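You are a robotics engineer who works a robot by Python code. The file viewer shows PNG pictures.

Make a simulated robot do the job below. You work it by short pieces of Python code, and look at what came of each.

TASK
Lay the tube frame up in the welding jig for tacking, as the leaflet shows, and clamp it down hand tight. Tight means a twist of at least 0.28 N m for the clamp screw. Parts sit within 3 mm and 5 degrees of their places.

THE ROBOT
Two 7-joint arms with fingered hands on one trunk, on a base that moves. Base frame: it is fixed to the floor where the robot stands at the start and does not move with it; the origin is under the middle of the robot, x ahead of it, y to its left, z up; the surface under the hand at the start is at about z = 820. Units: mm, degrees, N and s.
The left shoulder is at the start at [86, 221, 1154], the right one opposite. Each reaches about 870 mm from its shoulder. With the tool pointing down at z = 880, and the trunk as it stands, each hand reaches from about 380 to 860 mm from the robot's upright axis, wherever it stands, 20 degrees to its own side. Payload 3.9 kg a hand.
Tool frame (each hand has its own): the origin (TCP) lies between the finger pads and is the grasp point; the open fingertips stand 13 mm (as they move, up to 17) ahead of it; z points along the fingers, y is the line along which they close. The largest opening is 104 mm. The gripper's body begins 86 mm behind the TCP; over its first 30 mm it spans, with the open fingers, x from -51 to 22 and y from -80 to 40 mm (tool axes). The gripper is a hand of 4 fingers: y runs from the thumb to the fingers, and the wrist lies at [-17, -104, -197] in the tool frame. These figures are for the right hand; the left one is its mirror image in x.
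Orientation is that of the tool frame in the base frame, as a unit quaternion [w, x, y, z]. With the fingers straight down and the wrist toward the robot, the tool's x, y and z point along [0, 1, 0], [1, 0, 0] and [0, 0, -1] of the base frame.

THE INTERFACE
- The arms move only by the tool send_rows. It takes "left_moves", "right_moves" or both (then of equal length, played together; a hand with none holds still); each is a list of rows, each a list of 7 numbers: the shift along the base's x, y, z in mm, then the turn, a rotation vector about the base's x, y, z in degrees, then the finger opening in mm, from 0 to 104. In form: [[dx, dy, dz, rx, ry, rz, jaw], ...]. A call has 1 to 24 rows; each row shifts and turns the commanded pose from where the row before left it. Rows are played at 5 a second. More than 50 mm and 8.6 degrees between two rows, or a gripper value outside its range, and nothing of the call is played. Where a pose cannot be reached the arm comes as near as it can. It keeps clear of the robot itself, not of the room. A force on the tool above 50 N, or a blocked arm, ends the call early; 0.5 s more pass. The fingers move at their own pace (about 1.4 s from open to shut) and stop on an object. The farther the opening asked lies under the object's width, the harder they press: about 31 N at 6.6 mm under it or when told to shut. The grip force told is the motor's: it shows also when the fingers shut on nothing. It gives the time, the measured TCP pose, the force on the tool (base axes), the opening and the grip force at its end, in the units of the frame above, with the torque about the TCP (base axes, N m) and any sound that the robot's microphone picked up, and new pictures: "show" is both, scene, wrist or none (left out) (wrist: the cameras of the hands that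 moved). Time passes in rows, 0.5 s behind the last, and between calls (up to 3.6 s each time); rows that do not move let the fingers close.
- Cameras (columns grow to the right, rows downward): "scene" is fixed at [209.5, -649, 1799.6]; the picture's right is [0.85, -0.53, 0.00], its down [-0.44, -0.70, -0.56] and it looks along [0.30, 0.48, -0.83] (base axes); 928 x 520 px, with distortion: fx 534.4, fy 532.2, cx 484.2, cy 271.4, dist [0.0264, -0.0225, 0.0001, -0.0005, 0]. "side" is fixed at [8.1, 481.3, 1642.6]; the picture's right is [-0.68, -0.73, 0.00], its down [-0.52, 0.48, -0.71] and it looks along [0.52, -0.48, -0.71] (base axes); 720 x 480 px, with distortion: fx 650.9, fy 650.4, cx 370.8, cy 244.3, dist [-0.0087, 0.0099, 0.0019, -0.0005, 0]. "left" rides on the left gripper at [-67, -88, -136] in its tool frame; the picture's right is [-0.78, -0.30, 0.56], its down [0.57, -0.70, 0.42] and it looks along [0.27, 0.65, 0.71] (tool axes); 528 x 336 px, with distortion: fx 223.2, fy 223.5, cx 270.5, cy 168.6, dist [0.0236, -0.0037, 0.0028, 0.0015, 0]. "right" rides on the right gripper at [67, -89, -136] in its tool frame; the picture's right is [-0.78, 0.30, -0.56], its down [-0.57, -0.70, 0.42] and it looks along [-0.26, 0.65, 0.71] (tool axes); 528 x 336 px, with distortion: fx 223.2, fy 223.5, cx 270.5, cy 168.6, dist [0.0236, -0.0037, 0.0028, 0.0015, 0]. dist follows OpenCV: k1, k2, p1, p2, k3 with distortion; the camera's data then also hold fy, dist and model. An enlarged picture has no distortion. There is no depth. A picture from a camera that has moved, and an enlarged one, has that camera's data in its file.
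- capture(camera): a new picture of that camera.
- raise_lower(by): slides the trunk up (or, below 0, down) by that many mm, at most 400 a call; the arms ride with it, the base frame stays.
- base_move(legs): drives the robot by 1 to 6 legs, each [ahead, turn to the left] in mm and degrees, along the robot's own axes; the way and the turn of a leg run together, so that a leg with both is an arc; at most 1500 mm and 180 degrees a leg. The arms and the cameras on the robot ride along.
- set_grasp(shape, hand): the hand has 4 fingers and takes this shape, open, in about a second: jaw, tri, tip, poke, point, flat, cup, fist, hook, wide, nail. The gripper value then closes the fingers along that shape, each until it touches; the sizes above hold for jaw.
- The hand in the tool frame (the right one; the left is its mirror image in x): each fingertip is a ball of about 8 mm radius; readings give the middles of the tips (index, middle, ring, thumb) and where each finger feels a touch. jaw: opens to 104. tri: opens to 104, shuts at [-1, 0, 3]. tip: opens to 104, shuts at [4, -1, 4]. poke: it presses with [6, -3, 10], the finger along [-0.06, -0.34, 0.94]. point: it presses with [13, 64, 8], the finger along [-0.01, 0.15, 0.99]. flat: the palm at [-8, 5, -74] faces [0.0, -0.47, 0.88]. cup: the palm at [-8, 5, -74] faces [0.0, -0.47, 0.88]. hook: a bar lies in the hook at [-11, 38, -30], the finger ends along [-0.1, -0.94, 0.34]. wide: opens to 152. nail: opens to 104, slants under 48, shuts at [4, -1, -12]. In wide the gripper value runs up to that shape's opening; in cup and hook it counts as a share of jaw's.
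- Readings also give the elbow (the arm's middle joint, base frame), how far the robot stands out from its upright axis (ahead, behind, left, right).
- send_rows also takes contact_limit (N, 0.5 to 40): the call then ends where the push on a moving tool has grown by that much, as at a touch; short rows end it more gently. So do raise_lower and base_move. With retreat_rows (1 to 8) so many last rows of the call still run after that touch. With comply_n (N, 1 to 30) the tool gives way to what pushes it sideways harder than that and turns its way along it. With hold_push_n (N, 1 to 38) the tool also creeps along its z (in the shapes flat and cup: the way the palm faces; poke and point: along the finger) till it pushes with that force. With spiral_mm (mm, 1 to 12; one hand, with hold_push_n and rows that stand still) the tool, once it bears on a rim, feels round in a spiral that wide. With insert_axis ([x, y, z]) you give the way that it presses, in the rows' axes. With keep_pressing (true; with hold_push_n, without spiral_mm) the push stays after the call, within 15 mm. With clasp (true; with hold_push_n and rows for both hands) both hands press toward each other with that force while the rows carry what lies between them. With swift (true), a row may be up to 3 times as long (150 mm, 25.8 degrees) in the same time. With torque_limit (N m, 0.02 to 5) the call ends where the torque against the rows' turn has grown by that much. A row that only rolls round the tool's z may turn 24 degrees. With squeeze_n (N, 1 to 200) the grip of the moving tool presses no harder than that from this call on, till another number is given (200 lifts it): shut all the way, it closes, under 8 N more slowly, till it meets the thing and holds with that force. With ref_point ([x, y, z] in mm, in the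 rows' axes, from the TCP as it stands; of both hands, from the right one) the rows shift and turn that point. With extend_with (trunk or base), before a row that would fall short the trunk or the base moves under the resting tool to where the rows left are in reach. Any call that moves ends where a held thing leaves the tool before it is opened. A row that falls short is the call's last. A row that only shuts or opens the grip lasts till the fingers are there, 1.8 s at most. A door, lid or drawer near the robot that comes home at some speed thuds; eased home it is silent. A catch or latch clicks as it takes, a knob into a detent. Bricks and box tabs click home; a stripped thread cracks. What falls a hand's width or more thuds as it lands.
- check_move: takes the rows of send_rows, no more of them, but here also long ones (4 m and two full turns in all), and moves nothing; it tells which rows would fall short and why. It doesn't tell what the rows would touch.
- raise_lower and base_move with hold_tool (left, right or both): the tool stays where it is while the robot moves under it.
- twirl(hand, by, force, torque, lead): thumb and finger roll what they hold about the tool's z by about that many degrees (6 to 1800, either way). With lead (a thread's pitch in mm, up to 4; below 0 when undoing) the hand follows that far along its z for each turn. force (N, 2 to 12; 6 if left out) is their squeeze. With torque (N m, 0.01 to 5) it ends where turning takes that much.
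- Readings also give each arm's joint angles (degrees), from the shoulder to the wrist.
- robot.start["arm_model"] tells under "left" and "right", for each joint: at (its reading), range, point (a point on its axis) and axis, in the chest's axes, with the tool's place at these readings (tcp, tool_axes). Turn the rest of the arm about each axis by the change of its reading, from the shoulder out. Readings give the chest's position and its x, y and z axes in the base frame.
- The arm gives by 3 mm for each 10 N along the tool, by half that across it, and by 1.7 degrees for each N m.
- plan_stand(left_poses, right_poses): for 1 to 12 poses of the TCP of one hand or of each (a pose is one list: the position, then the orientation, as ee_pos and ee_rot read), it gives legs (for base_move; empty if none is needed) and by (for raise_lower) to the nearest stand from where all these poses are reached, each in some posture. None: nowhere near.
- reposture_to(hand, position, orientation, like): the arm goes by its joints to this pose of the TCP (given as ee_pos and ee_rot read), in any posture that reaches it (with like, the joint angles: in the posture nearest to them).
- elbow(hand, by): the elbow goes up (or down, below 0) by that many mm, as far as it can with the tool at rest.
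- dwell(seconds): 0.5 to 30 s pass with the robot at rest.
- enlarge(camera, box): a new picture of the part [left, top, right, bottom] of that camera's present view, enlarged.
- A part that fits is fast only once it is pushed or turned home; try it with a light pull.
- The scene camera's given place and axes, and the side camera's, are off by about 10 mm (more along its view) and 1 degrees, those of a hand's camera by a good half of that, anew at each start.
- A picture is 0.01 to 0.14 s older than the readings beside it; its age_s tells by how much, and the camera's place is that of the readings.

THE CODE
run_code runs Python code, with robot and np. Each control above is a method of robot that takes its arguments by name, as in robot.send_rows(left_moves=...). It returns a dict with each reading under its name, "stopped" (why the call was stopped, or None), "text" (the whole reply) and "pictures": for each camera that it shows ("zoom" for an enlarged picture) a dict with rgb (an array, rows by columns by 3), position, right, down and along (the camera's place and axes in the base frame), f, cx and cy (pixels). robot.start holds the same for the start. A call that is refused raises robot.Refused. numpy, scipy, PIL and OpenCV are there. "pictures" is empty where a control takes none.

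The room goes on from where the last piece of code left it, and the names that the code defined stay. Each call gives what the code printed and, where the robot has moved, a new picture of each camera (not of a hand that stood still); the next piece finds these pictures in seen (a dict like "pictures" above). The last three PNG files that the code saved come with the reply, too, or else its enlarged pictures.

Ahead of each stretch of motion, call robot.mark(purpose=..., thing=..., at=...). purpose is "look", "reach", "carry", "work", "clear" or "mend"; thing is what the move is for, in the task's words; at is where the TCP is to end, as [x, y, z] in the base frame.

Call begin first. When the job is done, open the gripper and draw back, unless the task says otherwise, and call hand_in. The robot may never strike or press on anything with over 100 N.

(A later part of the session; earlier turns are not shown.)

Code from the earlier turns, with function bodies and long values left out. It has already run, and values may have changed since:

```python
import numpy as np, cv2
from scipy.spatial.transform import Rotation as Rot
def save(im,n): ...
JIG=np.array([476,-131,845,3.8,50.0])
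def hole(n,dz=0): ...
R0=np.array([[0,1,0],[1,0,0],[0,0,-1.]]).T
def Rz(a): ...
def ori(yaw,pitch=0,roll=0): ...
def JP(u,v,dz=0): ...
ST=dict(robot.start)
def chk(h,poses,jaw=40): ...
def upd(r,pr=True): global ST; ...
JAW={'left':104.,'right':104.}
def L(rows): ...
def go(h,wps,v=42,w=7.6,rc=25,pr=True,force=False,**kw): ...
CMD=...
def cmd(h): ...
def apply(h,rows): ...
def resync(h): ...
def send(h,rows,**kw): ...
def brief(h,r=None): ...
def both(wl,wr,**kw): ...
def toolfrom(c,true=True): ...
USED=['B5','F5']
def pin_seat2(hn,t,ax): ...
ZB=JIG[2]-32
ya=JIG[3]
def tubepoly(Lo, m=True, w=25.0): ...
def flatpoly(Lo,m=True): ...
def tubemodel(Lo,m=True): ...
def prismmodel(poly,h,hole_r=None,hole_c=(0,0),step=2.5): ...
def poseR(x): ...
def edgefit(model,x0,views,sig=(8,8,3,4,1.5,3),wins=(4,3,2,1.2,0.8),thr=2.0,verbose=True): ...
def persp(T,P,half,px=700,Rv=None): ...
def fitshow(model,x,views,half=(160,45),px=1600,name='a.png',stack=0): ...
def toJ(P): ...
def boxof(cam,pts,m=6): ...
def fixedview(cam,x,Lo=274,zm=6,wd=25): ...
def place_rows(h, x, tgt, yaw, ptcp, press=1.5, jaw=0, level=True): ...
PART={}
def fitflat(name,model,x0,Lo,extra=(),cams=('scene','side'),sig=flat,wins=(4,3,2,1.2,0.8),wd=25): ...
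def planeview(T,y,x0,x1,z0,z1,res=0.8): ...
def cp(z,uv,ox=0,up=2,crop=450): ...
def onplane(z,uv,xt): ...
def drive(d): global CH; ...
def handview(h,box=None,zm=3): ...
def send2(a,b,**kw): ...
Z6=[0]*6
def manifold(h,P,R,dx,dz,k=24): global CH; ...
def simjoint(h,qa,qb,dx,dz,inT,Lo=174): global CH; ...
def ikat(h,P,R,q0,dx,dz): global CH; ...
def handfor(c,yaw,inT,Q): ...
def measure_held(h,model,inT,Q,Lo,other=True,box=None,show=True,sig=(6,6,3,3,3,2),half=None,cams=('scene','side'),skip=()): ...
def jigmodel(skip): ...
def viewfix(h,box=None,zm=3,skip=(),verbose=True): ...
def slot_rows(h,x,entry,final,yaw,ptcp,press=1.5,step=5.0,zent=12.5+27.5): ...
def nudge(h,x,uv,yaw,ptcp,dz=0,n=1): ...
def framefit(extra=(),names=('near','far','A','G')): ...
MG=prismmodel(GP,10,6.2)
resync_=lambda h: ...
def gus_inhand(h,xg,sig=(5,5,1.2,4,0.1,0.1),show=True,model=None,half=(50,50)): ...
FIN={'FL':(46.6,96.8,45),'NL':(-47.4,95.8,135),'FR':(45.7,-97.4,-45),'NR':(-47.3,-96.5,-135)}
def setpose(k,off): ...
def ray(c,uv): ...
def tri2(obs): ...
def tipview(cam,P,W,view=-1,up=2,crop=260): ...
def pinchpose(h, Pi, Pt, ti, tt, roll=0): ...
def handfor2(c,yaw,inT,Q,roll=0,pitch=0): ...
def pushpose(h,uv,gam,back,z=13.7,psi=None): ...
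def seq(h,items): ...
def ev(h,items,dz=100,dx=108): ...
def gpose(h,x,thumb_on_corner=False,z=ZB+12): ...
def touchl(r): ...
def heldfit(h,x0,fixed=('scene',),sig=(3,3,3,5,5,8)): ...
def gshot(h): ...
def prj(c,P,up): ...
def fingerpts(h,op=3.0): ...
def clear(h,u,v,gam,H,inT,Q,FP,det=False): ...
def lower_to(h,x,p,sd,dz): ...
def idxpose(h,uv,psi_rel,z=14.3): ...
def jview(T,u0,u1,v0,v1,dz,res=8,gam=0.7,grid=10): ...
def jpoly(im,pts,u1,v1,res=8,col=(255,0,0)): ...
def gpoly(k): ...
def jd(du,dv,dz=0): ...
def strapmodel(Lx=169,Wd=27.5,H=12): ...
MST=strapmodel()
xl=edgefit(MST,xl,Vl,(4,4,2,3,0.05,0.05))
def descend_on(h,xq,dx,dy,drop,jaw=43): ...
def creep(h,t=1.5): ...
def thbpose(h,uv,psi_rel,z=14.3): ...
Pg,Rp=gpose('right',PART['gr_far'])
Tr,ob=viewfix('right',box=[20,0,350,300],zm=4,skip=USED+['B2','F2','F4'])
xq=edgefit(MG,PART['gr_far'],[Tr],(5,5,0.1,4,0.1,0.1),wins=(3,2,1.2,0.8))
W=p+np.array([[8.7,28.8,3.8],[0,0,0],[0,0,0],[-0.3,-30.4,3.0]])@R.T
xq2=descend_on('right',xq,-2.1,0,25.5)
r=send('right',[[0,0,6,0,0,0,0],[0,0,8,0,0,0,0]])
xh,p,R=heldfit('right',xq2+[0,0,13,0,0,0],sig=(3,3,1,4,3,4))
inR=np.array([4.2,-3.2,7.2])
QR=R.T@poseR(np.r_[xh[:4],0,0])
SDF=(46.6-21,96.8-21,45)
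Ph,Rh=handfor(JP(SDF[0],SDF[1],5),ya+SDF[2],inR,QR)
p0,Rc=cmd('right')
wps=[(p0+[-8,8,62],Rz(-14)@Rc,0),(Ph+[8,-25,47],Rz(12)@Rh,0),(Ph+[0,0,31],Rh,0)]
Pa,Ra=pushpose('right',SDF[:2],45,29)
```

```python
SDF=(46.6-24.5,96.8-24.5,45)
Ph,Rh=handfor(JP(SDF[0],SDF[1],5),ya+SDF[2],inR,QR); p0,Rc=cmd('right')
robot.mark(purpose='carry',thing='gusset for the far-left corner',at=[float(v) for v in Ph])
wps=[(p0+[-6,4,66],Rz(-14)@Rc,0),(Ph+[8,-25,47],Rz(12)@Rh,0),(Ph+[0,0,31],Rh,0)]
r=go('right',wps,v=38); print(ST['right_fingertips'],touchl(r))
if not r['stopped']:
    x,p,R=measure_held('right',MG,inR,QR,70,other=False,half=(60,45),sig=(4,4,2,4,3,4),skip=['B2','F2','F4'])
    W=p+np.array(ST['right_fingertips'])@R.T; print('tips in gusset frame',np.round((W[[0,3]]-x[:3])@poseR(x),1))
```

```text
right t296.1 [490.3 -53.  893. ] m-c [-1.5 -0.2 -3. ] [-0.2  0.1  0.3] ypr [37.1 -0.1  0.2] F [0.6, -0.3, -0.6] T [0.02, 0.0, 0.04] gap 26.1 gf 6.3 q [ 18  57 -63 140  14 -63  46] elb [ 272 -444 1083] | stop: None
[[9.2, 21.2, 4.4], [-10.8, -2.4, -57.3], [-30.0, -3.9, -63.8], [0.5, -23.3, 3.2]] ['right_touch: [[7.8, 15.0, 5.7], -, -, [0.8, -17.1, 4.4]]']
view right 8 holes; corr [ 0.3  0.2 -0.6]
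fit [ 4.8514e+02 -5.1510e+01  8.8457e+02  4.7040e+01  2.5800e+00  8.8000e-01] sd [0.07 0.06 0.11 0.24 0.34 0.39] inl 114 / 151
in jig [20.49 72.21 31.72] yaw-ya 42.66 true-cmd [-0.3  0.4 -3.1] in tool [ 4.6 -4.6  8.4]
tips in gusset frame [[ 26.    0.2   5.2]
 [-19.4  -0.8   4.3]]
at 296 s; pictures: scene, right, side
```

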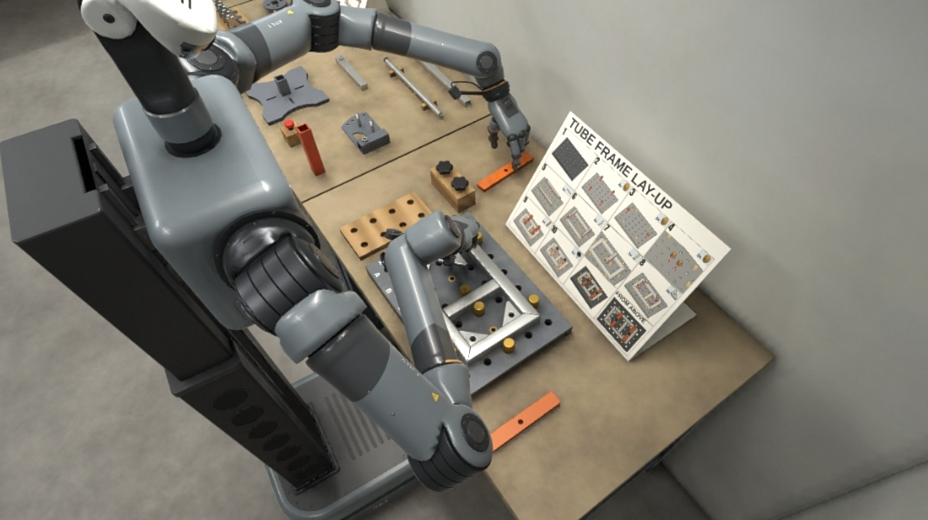

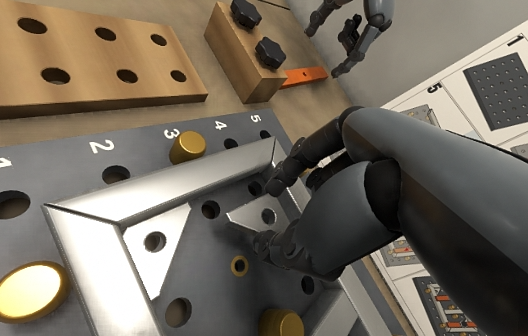

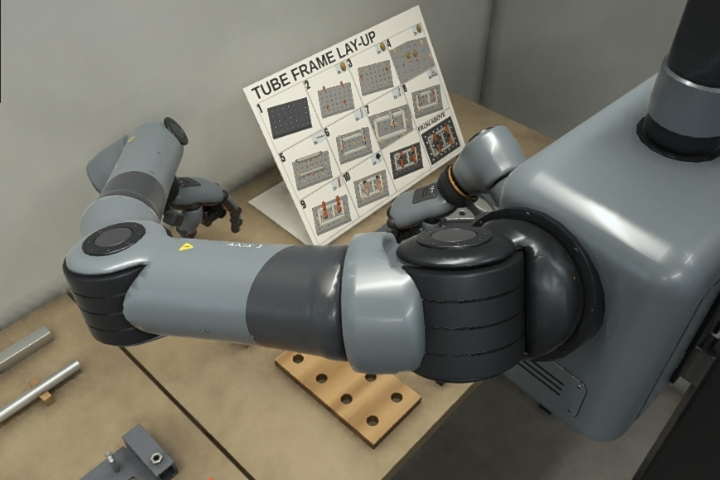

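```python
r=send('right',lower_to('right',x,p,SDF,27.5),contact_limit=2.5); brief('right'); print(touchl(r))
Tr,ob=viewfix('right',box=[60,60,400,336],zm=4,skip=USED+['B2','F2','F4']); p,R=toolfrom(Tr[0]); print('TCP',np.round(toJ(p),1))
x0=np.r_[p+R@[4.4,-4,7.2],ya+SDF[2],0,0]
xs=edgefit(MG,x0,[Tr],(3,3,0.3,4,1,1),wins=(3,2,1.2,.8)); print(np.round(toJ(xs),1),xs[3]-ya)
if toJ(p)[2]<14.5:
    off=p-CMD['right'][0]; print(off)
    uv0=toJ(xs)[:2]-np.array([.707,.707])*(14.1+14)
    Pa,Ra=idxpose('right',uv0,41); Pa=Pa-off
    robot.mark(purpose='work',thing='gusset: slide it into the far-left corner',at=[float(v) for v in idxpose('right',(31,81),41)[0]])
    r=send('right',[[0,0,0.8,0,0,0,38]]); brief('right'); print(touchl(r))
    p0,Rc=cmd('right')
    r=go('right',[(p0+[0,0,15],Rc,38),(Pa+[0,0,15],Ra,0),(Pa,Ra,0)],v=20,rc=7,contact_limit=4); print(touchl(r))
    Tr,ob=viewfix('right',box=[60,60,400,336],zm=4,skip=USED+['B2','F2','F4']); p,R=toolfrom(Tr[0]); W=p+np.array(ST['right_fingertips'])@R.T; print([np.round(toJ(w),1) for w in W[[0,3]]], p-CMD['right'][0])
    xs2=edgefit(MG,np.r_[xs[:2],JIG[2]+5,xs[3],0,0],[Tr],(3,3,0.1,4,.1,.1),wins=(3,2,1.2,.8)); print(np.round(toJ(xs2),1),xs2[3]-ya)
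    fitshow(MG,xs2,[Tr],(60,60),700,stack=1)
```

```text
right t298.4 [493.5 -51.8 865.3] m-c [0. 0. 0.] [0. 0. 0.] ypr [39.2  0.   0. ] F [0.8, 0.5, 0.8] T [-0.06, 0.03, 0.04] gap 25.8 gf 6.4 q [ 17  56 -64 135  12 -59  44] elb [ 264 -444 1080] | stop: stopped in row 5 (right hand): the force on the tool changed by as much as was asked; the commanded pose now lies on the row's line, as far along as the tool got
['right_touch: [[7.6, 15.8, 4.2], -, -, [1.1, -16.5, 4.2]]']
view right 8 holes; corr [-0.5 -0.1 -0.8]
TCP [28.9 70.8 12.3]
fit [487.19 -51.87 857.71  52.18   0.96   1.  ] sd [0.22 0.08 0.27 0.25 0.59 0.46] inl 57 / 62
[22.5 71.7  4.9] 47.79582977655395
[ 0.11588269 -0.50333533 -0.12282739]
right t299.9 [491.5 -52.2 867.1] m-c [-2.  -0.4  1. ] [0. 0. 0.] ypr [39.2  0.   0. ] F [0.0, -0.3, 0.1] T [0.01, -0.05, 0.01] gap 36.2 gf 0.0 q [ 17  56 -64 135  13 -59  44] elb [ 266 -444 1076] | stop: None
[]
right t302.7 [472.  -80.2 869.1] m-c [0.1 0.5 1.8] [ 0.1 -0.3 -0.2] ypr [45.2 -0.3 -0.1] F [-0.1, 0.8, 0.0] T [-0.01, -0.01, 0.0] gap 0.0 gf 6.2 q [ 14  65 -62 140  16 -51  38] elb [ 245 -471 1111] | stop: None
[]
view right 8 holes; corr [ 0.7 -0.5 -0.5]
[array([ 4.7, 52.6, 10.1]), array([-0.7, 38.7, 11.8])] [0.74151292 0.48109175 0.43945804]
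fit [ 4.8729e+02 -5.2020e+01  8.5781e+02  5.1320e+01  5.0000e-02  2.0000e-02] sd [0.1  0.06 0.1  0.19 0.1  0.1 ] inl 68 / 75
[22.6 71.5  5. ] 46.9346263761016
at 303 s; pictures: scene, right, side, a.png
```

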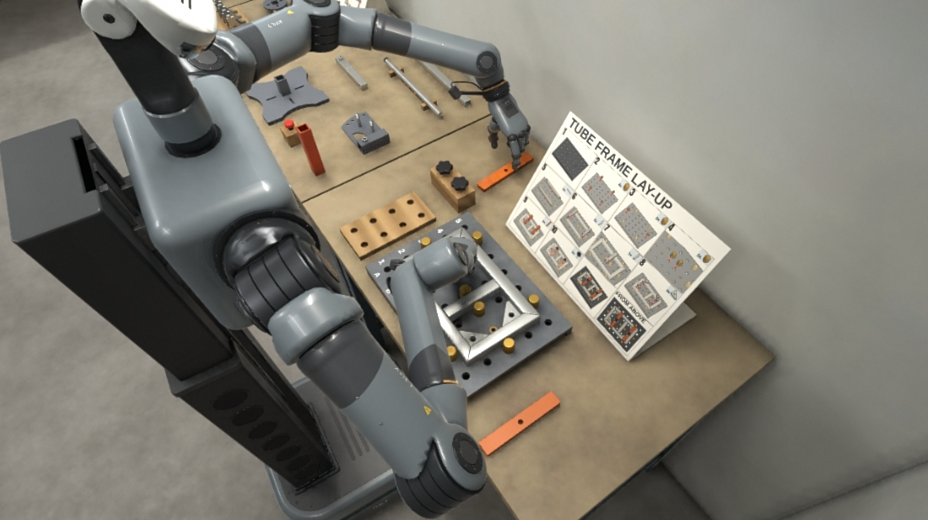

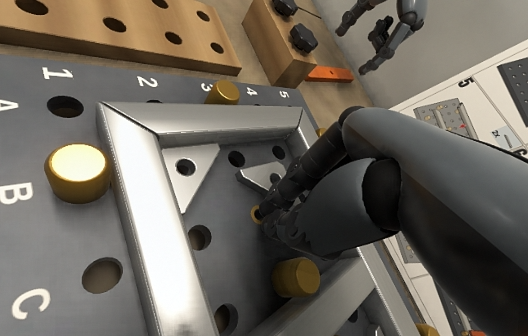

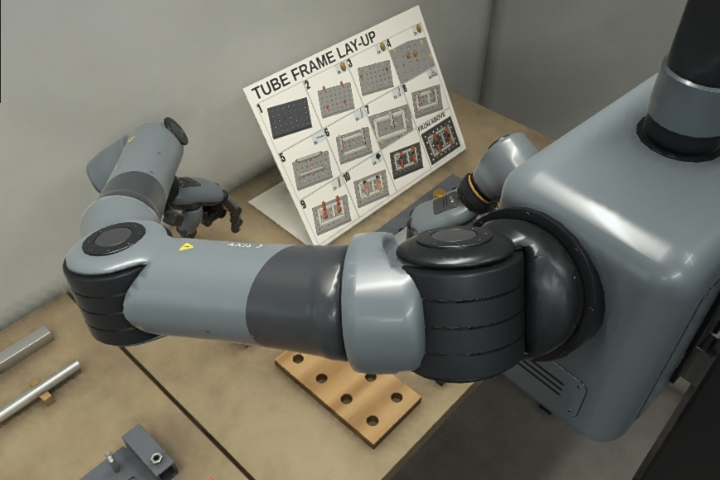

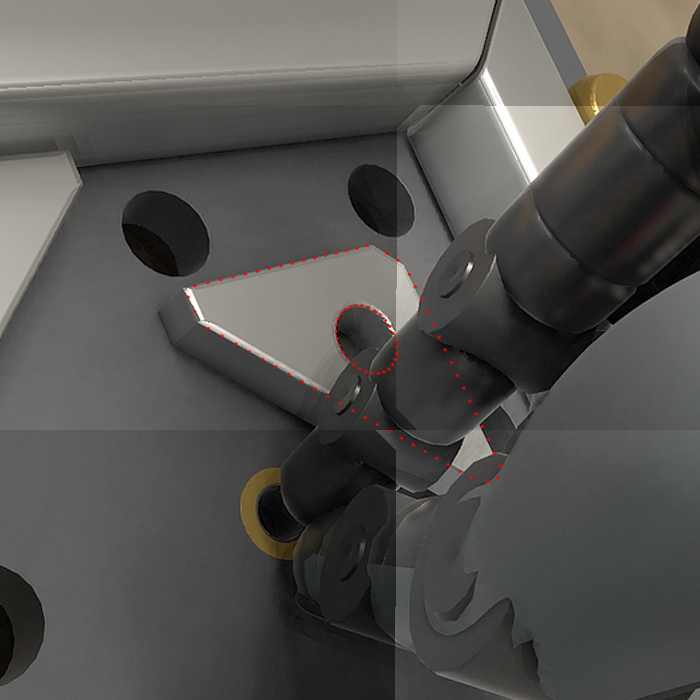

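```python
A=toJ(W[0]); pts=[np.array(A)]+[np.array([u,v,10.2]) for u,v in ((8,57.5),(15,64.8),(22,72),(27,77.2),(30,80.2),(32.6,82.8))]
rows=[[*(JP(*b)-JP(*a)),0,0,0,0] for a,b in zip(pts,pts[1:])]
r=send('right',rows,contact_limit=3.8); brief('right'); print(touchl(r))
Tr,ob=viewfix('right',box=[60,60,400,336],zm=4,skip=USED+['B2','F2','F4','B4']); p,R=toolfrom(Tr[0]); W=p+np.array(ST['right_fingertips'])@R.T; print([np.round(toJ(w),1) for w in W[[0,3]]], p-CMD['right'][0])
x0=np.r_[JP(46.6,96.8,5),ya+45,0,0]
xs2=edgefit(MG,x0,[Tr],(4,4,0.1,6,.1,.1),wins=(3,2,1.2,.8)); print(np.round(toJ(xs2),1),xs2[3]-ya)
save(jpoly(jview(Tr,5,75,55,125,10,res=10),gpoly('FL'),75,125,res=10),'a.png')
xr=np.r_[427.1,-403.4,ZB+6,4,0,0]; Vl=[fixedview('scene',xr,175)]
xr=edgefit(MST,xr,Vl,(4,4,0.1,3,0.05,0.05)); fitshow(MST,xr,Vl,(100,25),1500,name='b.png')
```

```text
right t305.1 [495.8 -49.5 867.3] m-c [-1.6 -1.1 -0.1] [ 0.1 -0.3 -0.2] ypr [45.2 -0.3 -0.1] F [-0.4, -0.2, 0.2] T [0.01, -0.02, 0.0] gap 0.0 gf 6.1 q [ 20  57 -64 135  18 -55  38] elb [ 275 -447 1085] | stop: None
[]
view right 5 holes; corr [-0.8  1.  -0.2]
[array([29.9, 81. , 10.8]), array([29.2, 68.5, 11.2])] [ 0.34948766 -0.20060351 -0.60610815]
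fit [ 5.0912e+02 -2.7320e+01  8.5781e+02  4.8100e+01  4.0000e-02  2.0000e-02] sd [0.11 0.09 0.1  0.25 0.1  0.1 ] inl 35 / 51
[46.2 94.5  5. ] 43.7174542227459
fit [ 4.2694e+02 -4.0388e+02  8.2683e+02  3.9600e+00  1.0000e-02 -1.0000e-02] sd [0.05 0.04 0.1  0.04 0.05 0.05] inl 145 / 164
at 305 s; pictures: scene, right, side, a.png, b.png
```

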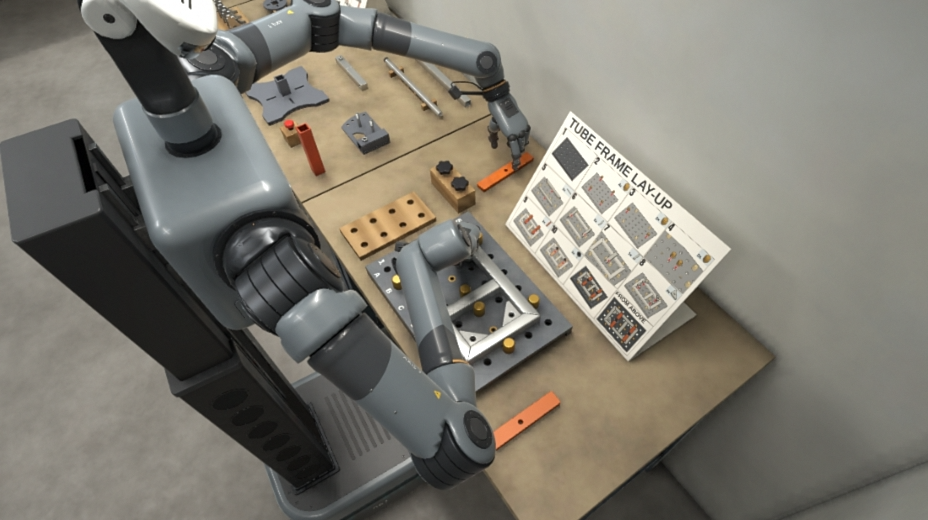

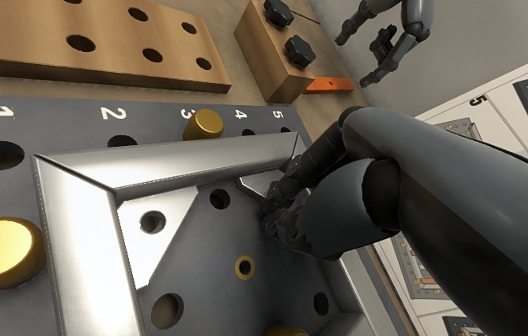

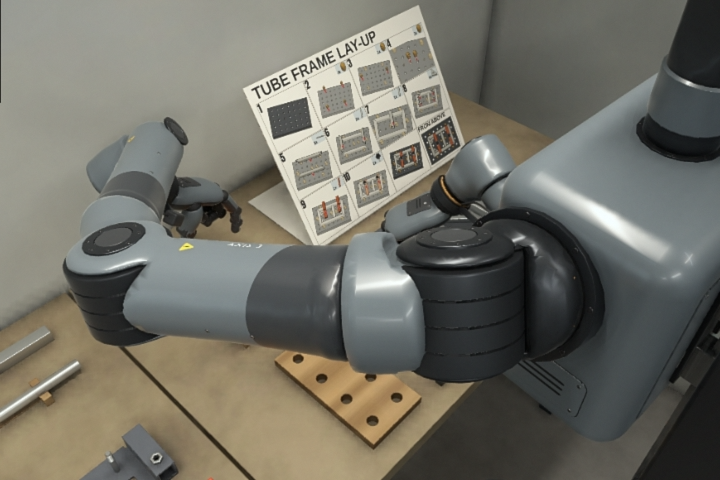

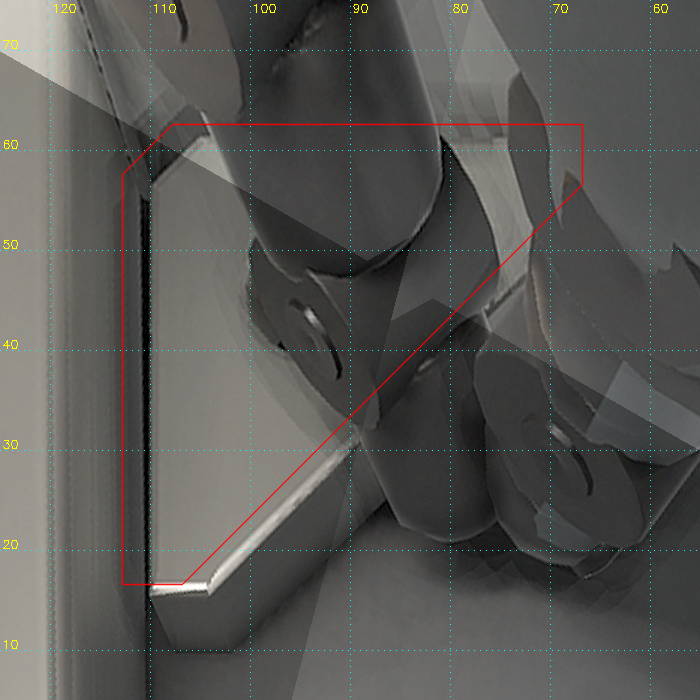

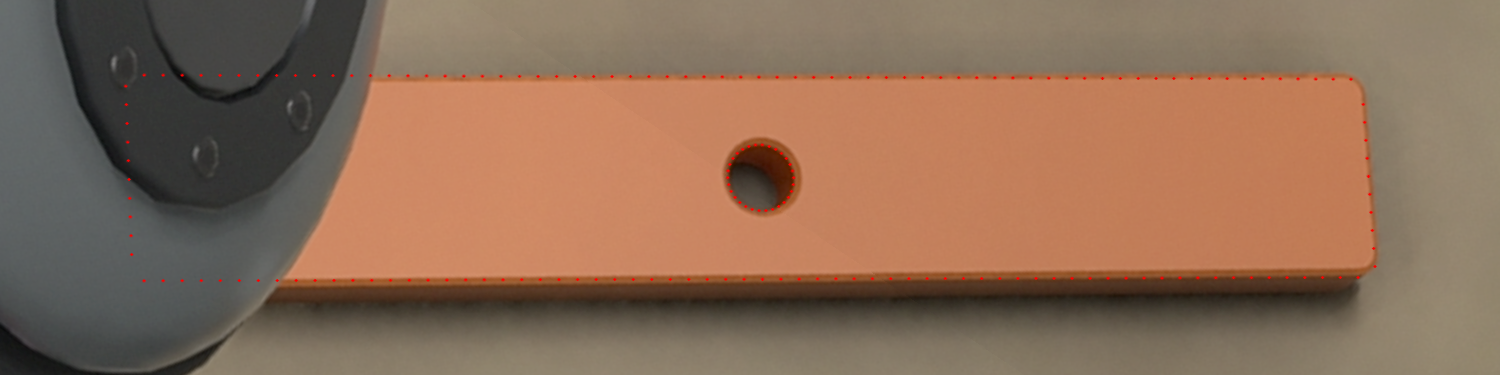

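```python
r=send('right',[jd(0.5,1.8)+[0,0,0,0],jd(0.4,1.4)+[0,0,0,0],jd(0.3,1.0)+[0,0,0,0]],contact_limit=3); brief('right'); print(touchl(r))
Tr,ob=viewfix('right',box=[60,60,400,336],zm=4,skip=USED+['B2','F2','F4','B4']); p,R=toolfrom(Tr[0]); W=p+np.array(ST['right_fingertips'])@R.T; print([np.round(toJ(w),1) for w in W[[0,3]]], p-CMD['right'][0])
save(jpoly(jview(Tr,5,75,55,125,10,res=10),gpoly('FL'),75,125,res=10),'a.png')
```

```text
right t306.0 [497.7 -44.9 868.1] m-c [-0.6 -0.7  0.7] [ 0.1 -0.3 -0.2] ypr [45.2 -0.3 -0.1] F [-0.5, -0.7, -0.5] T [0.01, 0.01, 0.0] gap 0.0 gf 6.2 q [ 20  56 -64 135  18 -56  38] elb [ 278 -445 1080] | stop: None
[]
view right 6 holes; corr [ 0.1  0.3 -1. ]
[array([30.6, 84.5, 11.6]), array([30., 72., 12.])] [-0.0257741  -0.92693979  0.17833119]
at 306 s; pictures: scene, right, side, a.png
```

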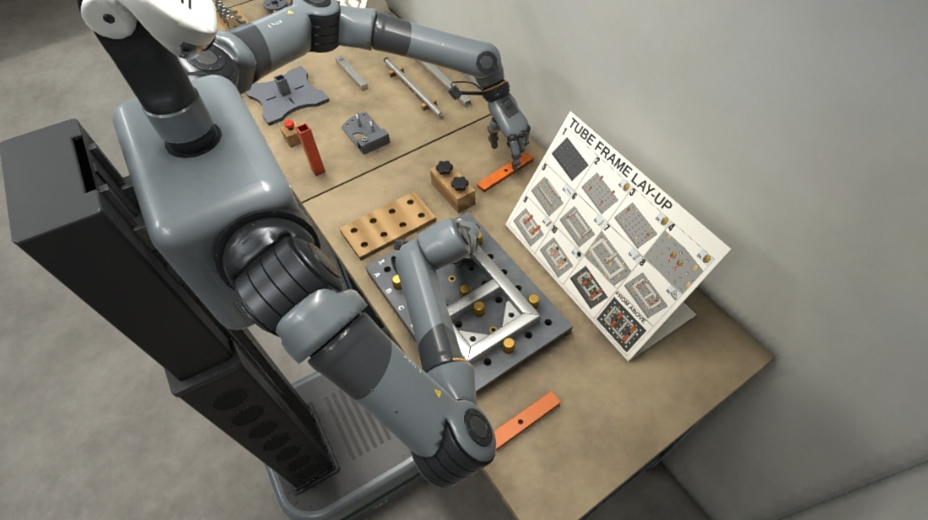

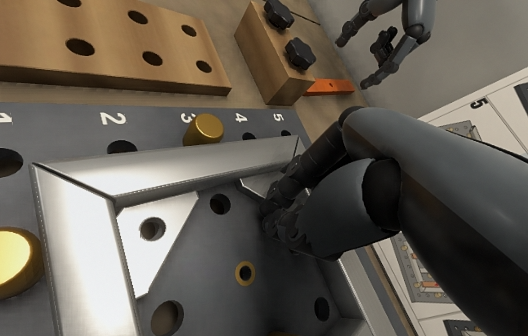

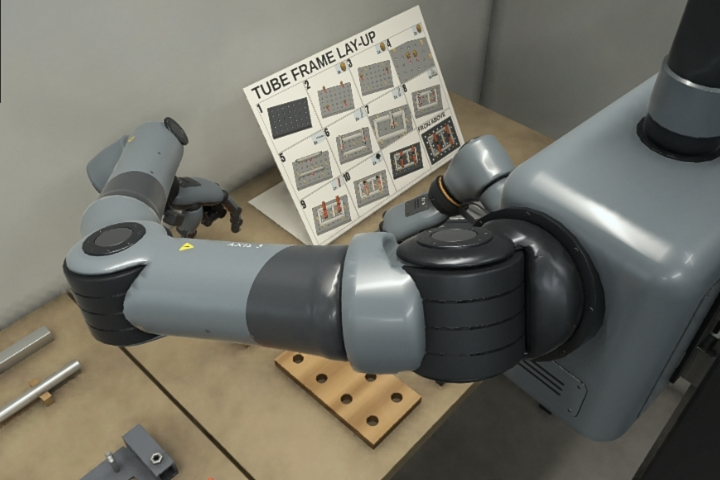

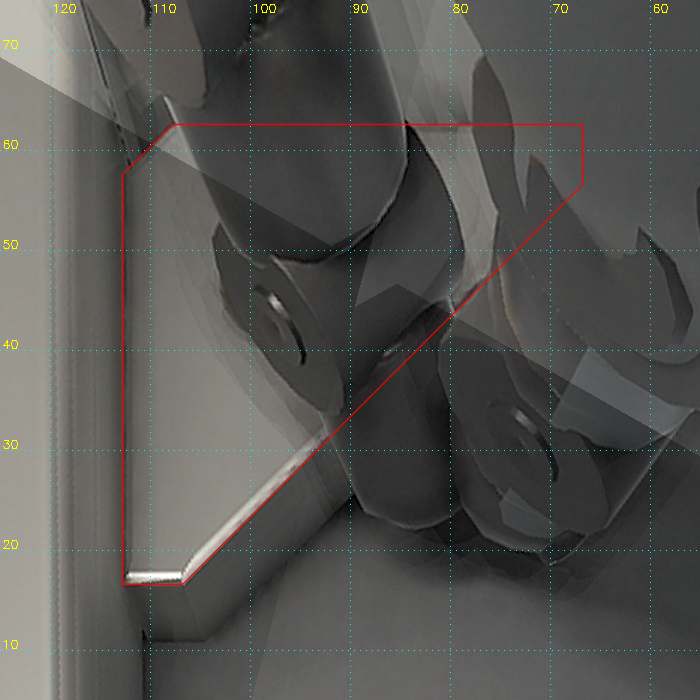

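```python
PART['sr']=xr
p0,Rc=cmd('right'); Rs=ori(xr[3]+90)
robot.mark(purpose='reach',thing='right clamp strap',at=[float(xr[0]),float(xr[1]),833.5])
wr=[(p0+jd(-4,-4,7),Rc,0),(p0+jd(-8,-14,52),Rz(4)@Rc,10),([440,-350,920],Rz(-8)@Rs,70),([xr[0],xr[1],875],Rs,90)]
Pf=hole('F3')+[0,0,38]
print(chk('right',[(w[0],w[1]) for w in wr]+[(np.r_[xr[:2],833.],Rs),(np.r_[xr[:2],920.],Rs),(Pf,ori(ya+90))],50)['text'][:400])
r=go('right',wr)
r=upd(robot.set_grasp(shape='tri',hand='right')); JAW['right']=104.
r=upd(robot.set_grasp(shape='tri',hand='left')); JAW['left']=104.
print(ST['left_fingertips'],ST['right_fingertips'])
Vs,Vd=framefit()
Vj=fixedview('scene',np.r_[JP(0,0,5),ya+90,0,0],300,wd=110)
im=jview(Vj,-115,115,-170,170,10,res=4.4,grid=50)
for k in FIN: jpoly(im,gpoly(k),115,170,res=4.4)
save(im,'a.png')
```

```text
every row is in reach
right fingertips at the last pose, as now bent (base frame): [[470.0, -224.0, 888.0], [488.0, -227.0, 949.0], [507.0, -227.0, 956.0], [478.0, -232.0, 890.0]]
right t309.3 [ 427.4 -407.8  874.4] m-c [ 0.5 -3.9 -0.6] [0.2 0.2 0.1] ypr [94.  -0.2  0.2] F [-0.7, -0.3, 0.2] T [0.01, -0.01, 0.02] gap 92.5 gf 0.0 q [ -22   48   19  115   91 -100  -86] elb [ 104 -443 1069] | stop: None
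[[-12.2, 59.3, 3.1], [10.6, 56.7, 5.1], [29.8, -6.5, -53.8], [-0.2, -60.0, 1.7]] [[11.8, 59.8, 3.2], [-11.7, 59.6, 3.8], [-29.9, -6.9, -53.9], [-0.2, -59.5, 0.7]]
near [-76.37  -1.27  12.49] -0.08
far [75.02 -0.5  12.49] -0.06
A [1.0000e-01 1.2494e+02 1.2510e+01] 0.56
G [   0.2  -125.78   12.49] -0.35
at 313 s; pictures: scene, right, left, side, a.png
```

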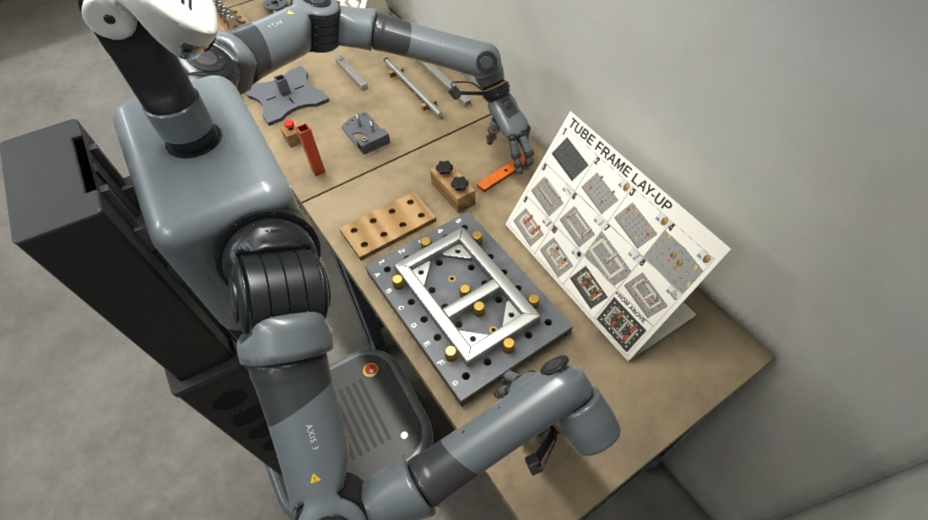

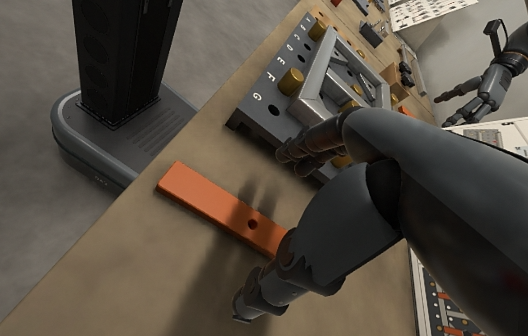

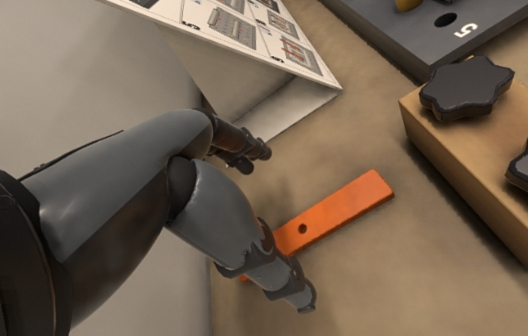

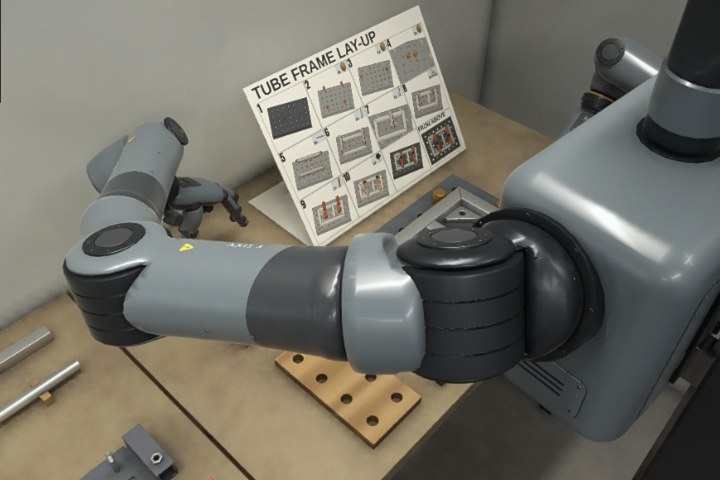

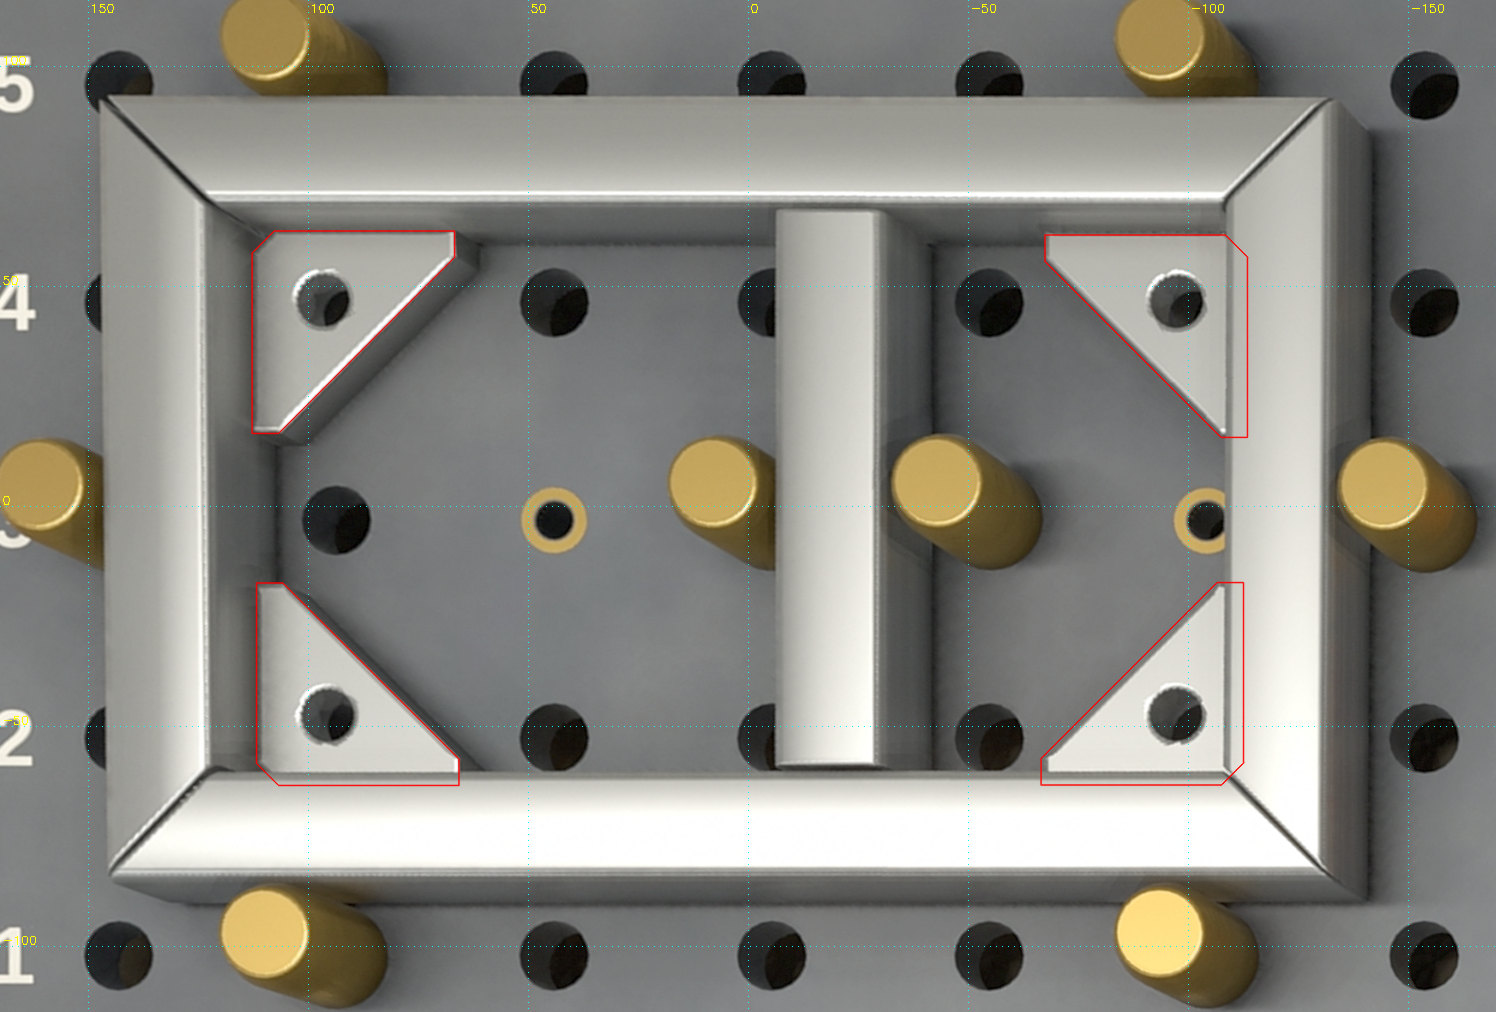

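```python
def strap_in(h,x0,show=None,sig=(4,4,0.1,3,0.05,0.05),fix=True,box=None):
    box=box or ([150,0,528,336] if h=='left' else [0,0,380,336])
    if fix: T,ob=viewfix(h,box=box,zm=4,skip=USED+['B2','F2','F4','B4'])
    else: T=handview(h,box,4)
    p,R=toolfrom(T[0]); x=edgefit(MST,x0,[T],sig,wins=(3,2,1.2,.8))
    print(h,'strap in tool',np.round(R.T@(x[:3]-p),1),'yaw',round(Rot.from_matrix(R@R0.T).as_euler('ZYX',degrees=True)[0]-x[3],2),'true-cmd',np.round(p-CMD[h][0],1))
    if show: fitshow(MST,x,[T],(100,30),1200,name=show)
    return x,p,R
xl2,pl,Rl=strap_in('left',xl,'a.png',fix=False); xr2,pr_,Rr=strap_in('right',xr,'b.png',fix=False)
```

```text
fit [ 7.4709e+02  1.5323e+02  8.2613e+02  1.0230e+01 -1.2000e-01 -4.0000e-02] sd [0.05 0.05 0.09 0.04 0.05 0.05] inl 149 / 158
left strap in tool [ 2.   0.5 61. ] yaw -90.03 true-cmd [-1.9 -0.7  2.2]
fit [ 4.2598e+02 -4.0430e+02  8.2701e+02  4.5600e+00  2.0000e-02  4.0000e-02] sd [0.05 0.06 0.09 0.05 0.05 0.05] inl 138 / 142
right strap in tool [ 0.1  2.  46.9] yaw 89.53 true-cmd [-0.5 -2.7 -1.1]
at 318 s; pictures: a.png, b.png
```

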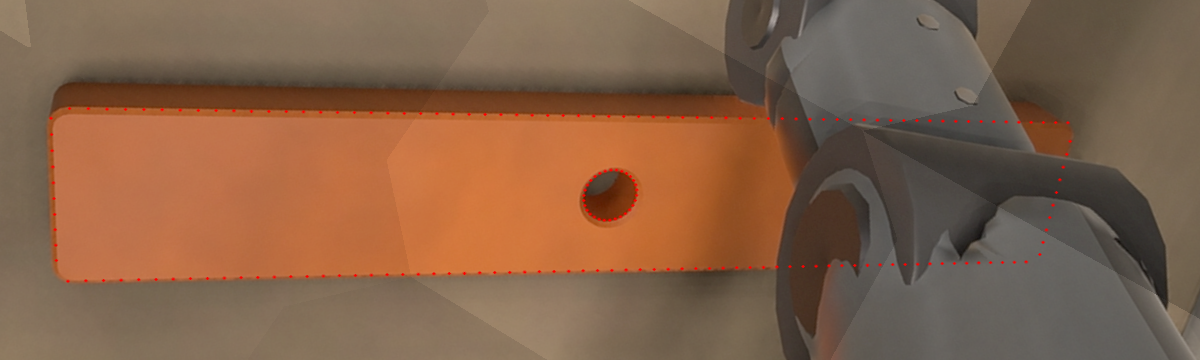

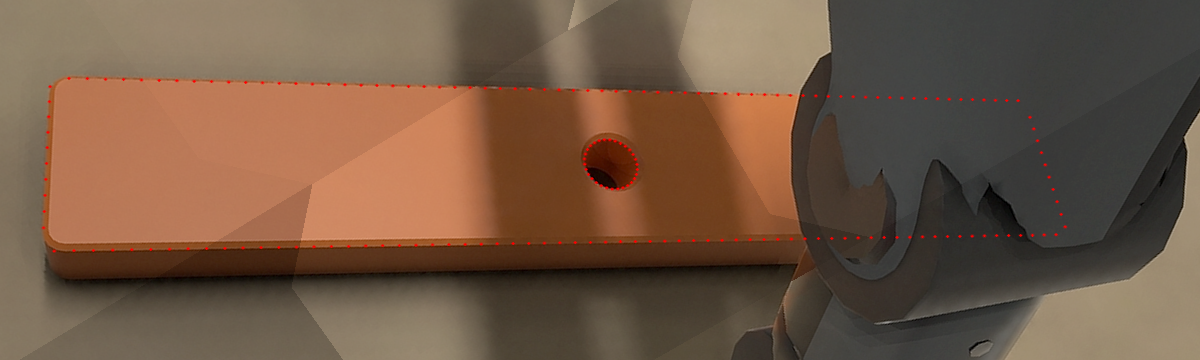

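```python
def strap_goal(h,x,p,R):
    s=1 if h=='left' else -1; Rn=ori(x[3]-s*90); P=x[:3]-Rn@[s*0.7,-0.5,8.0]
    pc,Rc=cmd(h); return pc+(P-p),Rn@R.T@Rc
Pl,Rl2=strap_goal('left',xl2,pl,Rl); Pr,Rr2=strap_goal('right',xr2,pr_,Rr); print(Pl,Pr)
robot.mark(purpose='reach',thing='both clamp straps',at=[float(v) for v in Pl])
r=both([(Pl+[0,0,22],Rl2,60),(Pl+[0,0,2],Rl2,52)],[(Pr+[0,0,22],Rr2,60),(Pr+[0,0,2],Rr2,52)])
xl2,pl,Rl=strap_in('left',xl2,'a.png',fix=False); xr2,pr_,Rr=strap_in('right',xr2,'b.png',fix=False)
print(ST['left_fingertips'],ST['right_fingertips'])
```

```text
[748.424241   153.31022122 831.9743923 ] [ 425.71665866 -401.19115548  836.12141039]
left t319.7 [747.4 151.7 837.8] m-c [-1.  -1.6  3.8] [0.6 0.  0. ] ypr [-79.9   0.3   0. ] F [0.5, 0.0, -1.1] T [0.01, -0.01, -0.01] gap 57.3 gf 0.5 q [ 62  45 -73  65 115 -51 -64] elb [ 439  357 1174] | stop: None
right t319.7 [ 425.7 -402.4  840.4] m-c [-0.  -1.2  2.3] [ 0.1  0.2 -0.1] ypr [94.4  0.2 -0.1] F [0.1, -0.5, 0.7] T [0.05, 0.01, 0.01] gap 58.0 gf 1.0 q [-22  47  15 113  87 -96 -90] elb [ 103 -435 1058] | stop: None
fit [ 7.4604e+02  1.5337e+02  8.2622e+02  1.0090e+01 -9.0000e-02 -8.0000e-02] sd [0.05 0.05 0.07 0.05 0.04 0.05] inl 139 / 146
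left strap in tool [ 0.8 -1.   9.2] yaw -89.98 true-cmd [-2.9 -1.1  1.4]
fit [ 4.2717e+02 -4.0429e+02  8.2726e+02  4.8100e+00  5.0000e-02  8.0000e-02] sd [0.07 0.07 0.09 0.06 0.05 0.05] inl 129 / 141
right strap in tool [-1.2 -1.5 12.9] yaw 89.83 true-cmd [ 0.1 -1.7  2. ]
[[-10.5, 35.9, 3.7], [11.4, 35.5, 4.3], [29.9, -7.7, -54.0], [-0.3, -38.1, 4.0]] [[10.1, 36.4, 4.7], [-11.6, 35.5, 4.5], [-29.9, -6.9, -53.9], [0.4, -37.3, 3.3]]
at 320 s; pictures: scene, right, left, side, a.png, b.png
```

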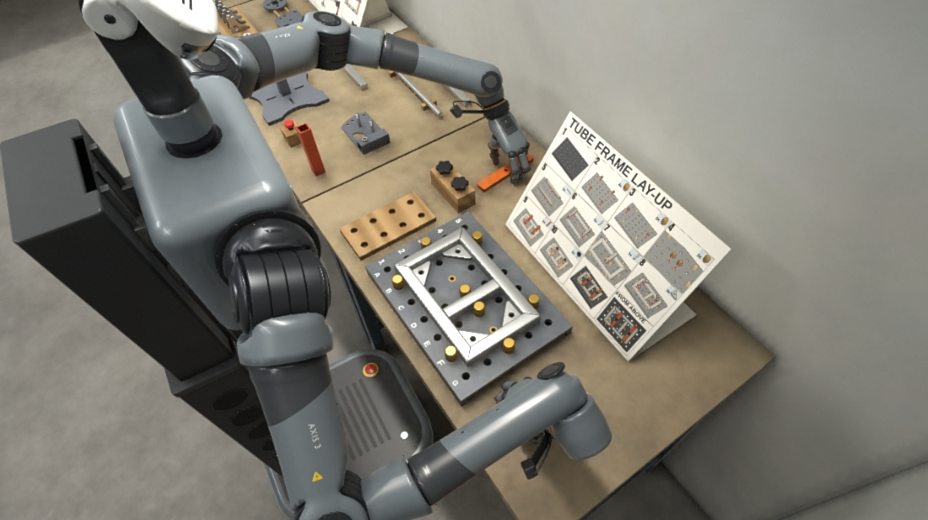

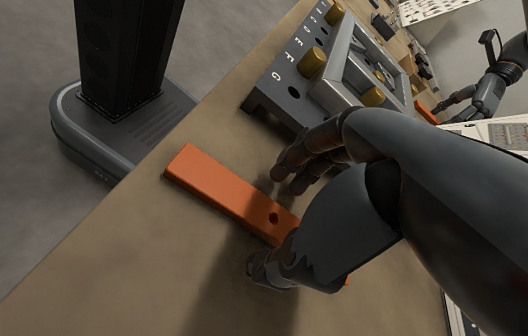

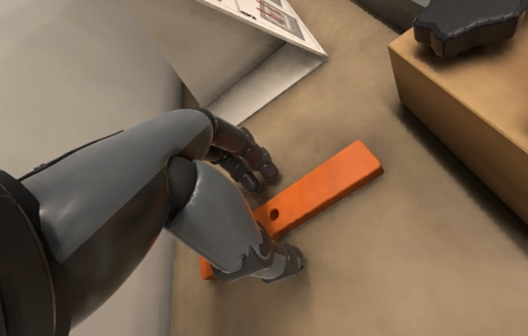

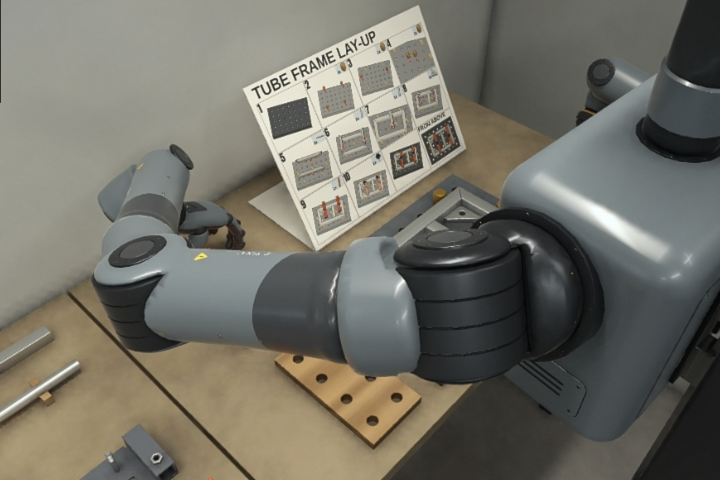

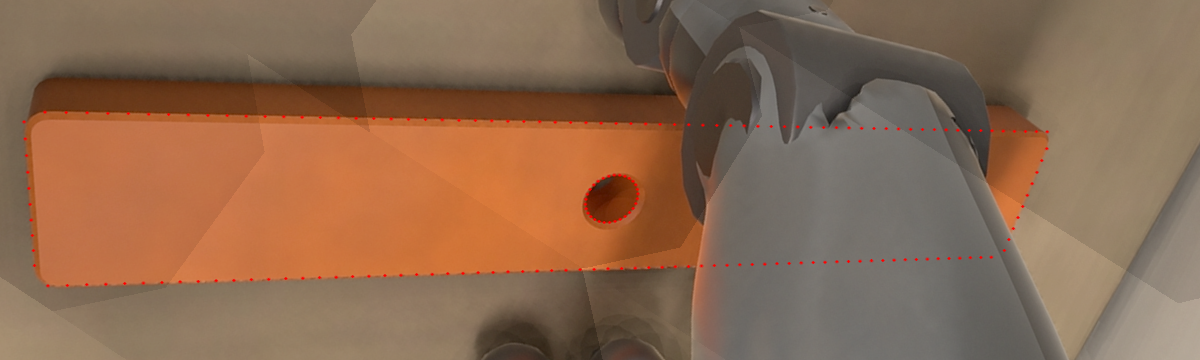

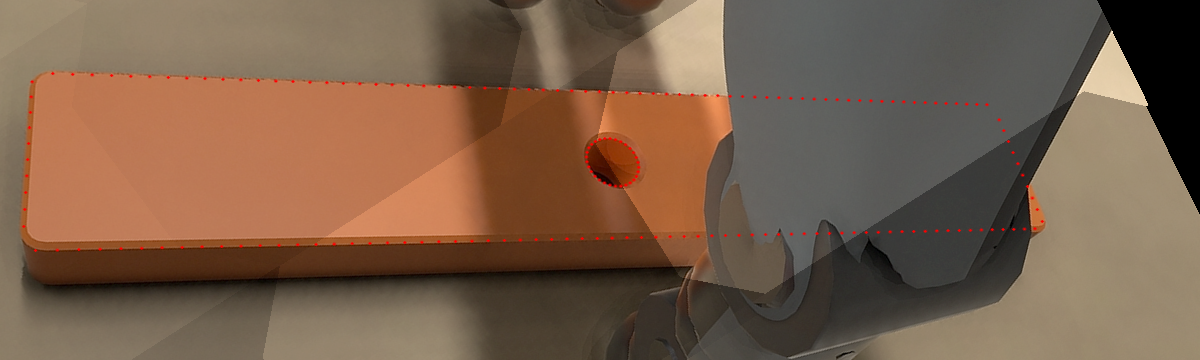

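```python
def send2k(a,b,**kw):
    a=np.array(a,float); b=np.array(b,float)
    r=upd(robot.send_rows(left_moves=L(a),right_moves=L(b),**kw)); JAW['left']=a[-1,6]; JAW['right']=b[-1,6]; apply('left',a); apply('right',b)
    if r['stopped'] or 'hold_push_n' in kw: resync('left'); resync('right')
    brief('left'); brief('right'); print(touchl(r)); return r
r=send2k([[0,0,-1,0,0,0,46],[0,0,-1,0,0,0,42],Z6+[42]],[[0,-0.5,-3,0,0,0,46],[0,-0.3,-2,0,0,0,42],Z6+[42]],hold_push_n=2.5)
r=send2k([Z6+[0]]*2,[Z6+[0]]*2,hold_push_n=2.5,squeeze_n=14)
print(ST['left_fingertips'],ST['right_fingertips'])
r=send2k([[0,0,5,0,0,0,0],[0,0,9,0,0,0,0]],[[0,0,5,0,0,0,0],[0,0,9,0,0,0,0]])
sg=(3,3,2,3,3,4)
xl3,pl,Rl=strap_in('left',xl2+[0,0,13,0,0,0],'a.png',fix=False,sig=sg); xr3,pr_,Rr=strap_in('right',xr2+[0,0,13,0,0,0],'b.png',fix=False,sig=sg)
```

```text
left t320.8 [747.6 151.8 835. ] m-c [0. 0. 0.] [0. 0. 0.] ypr [-79.9   0.3   0. ] F [-0.5, -0.5, -0.1] T [0.0, -0.03, 0.01] gap 41.9 gf 0.1 q [ 62  44 -73  65 115 -51 -65] elb [ 438  357 1169] | stop: None
right t320.8 [ 425.5 -403.9  833.6] m-c [0. 0. 0.] [0. 0. 0.] ypr [94.4  0.2 -0.1] F [0.8, 0.6, -0.3] T [-0.04, 0.02, -0.02] gap 41.3 gf 0.1 q [-22  47  14 112  87 -96 -90] elb [ 104 -436 1058] | stop: None
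[]
left t323.0 [746.7 152.  833.2] m-c [0. 0. 0.] [0. 0. 0.] ypr [-79.9   0.2   0. ] F [0.4, -0.1, 2.7] T [-0.02, 0.0, -0.01] gap 23.3 gf 14.2 q [ 62  44 -73  64 115 -51 -65] elb [ 436  353 1168] | stop: None
right t323.0 [ 424.7 -403.1  832.9] m-c [0. 0. 0.] [0. 0. 0.] ypr [94.4  0.1 -0.1] F [-0.7, 0.3, 2.9] T [0.02, 0.0, -0.02] gap 26.0 gf 13.5 q [-21  47  14 112  87 -96 -91] elb [ 104 -436 1058] | stop: None
['left_touch: [[-7.7, 12.8, 4.0], [11.6, 13.6, 3.5], -, [-0.6, -15.6, 1.5]]', 'right_touch: [[9.3, 14.1, 3.4], [-11.1, 14.1, 2.8], -, [-0.7, -14.2, 2.4]]']
[[-8.0, 17.4, 3.7], [12.4, 17.5, 4.5], [29.2, -4.5, -64.1], [0.0, -22.0, 1.7]] [[9.4, 19.7, 3.9], [-11.1, 19.7, 2.7], [-29.7, -5.8, -65.3], [0.6, -20.8, 2.3]]
left t323.9 [746.8 152.1 844.2] m-c [ 0.1  0.1 -3. ] [0.1 0.1 0. ] ypr [-79.9   0.4  -0.1] F [0.4, -0.3, -4.3] T [-0.02, -0.01, -0.05] gap 23.3 gf 13.8 q [ 62  46 -73  67 115 -52 -63] elb [ 436  363 1178] | stop: None
right t323.9 [ 425.7 -403.3  845.8] m-c [ 1.  -0.2 -1.1] [-0.1 -0.  -0. ] ypr [94.4  0.2 -0.1] F [0.6, -0.3, -4.4] T [0.0, -0.01, 0.0] gap 24.7 gf 13.9 q [-22  47  16 113  88 -97 -89] elb [ 105 -437 1061] | stop: None
['left_touch: [[-7.4, 13.0, 4.3], [11.3, 13.7, 3.8], -, [-0.3, -14.6, 2.1]]', 'right_touch: [[9.4, 15.1, 4.5], [-10.5, 14.3, 3.4], -, [0.3, -12.5, 2.2]]']
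fit [ 7.4619e+02  1.5415e+02  8.3742e+02  1.0470e+01 -4.0000e-01  1.9000e-01] sd [0.06 0.09 0.13 0.06 0.1  0.21] inl 135 / 141
left strap in tool [ 0.9 -0.6  7. ] yaw -90.37 true-cmd [-1.3  1.4 -2.8]
fit [ 426.85 -403.54  838.59    4.14   -1.25    1.39] sd [0.05 0.1  0.13 0.07 0.11 0.23] inl 132 / 143
right strap in tool [-1.9 -0.7  7.6] yaw 90.41 true-cmd [ 0.2  0.1 -0.8]
at 324 s; pictures: scene, right, left, side, a.png, b.png
```

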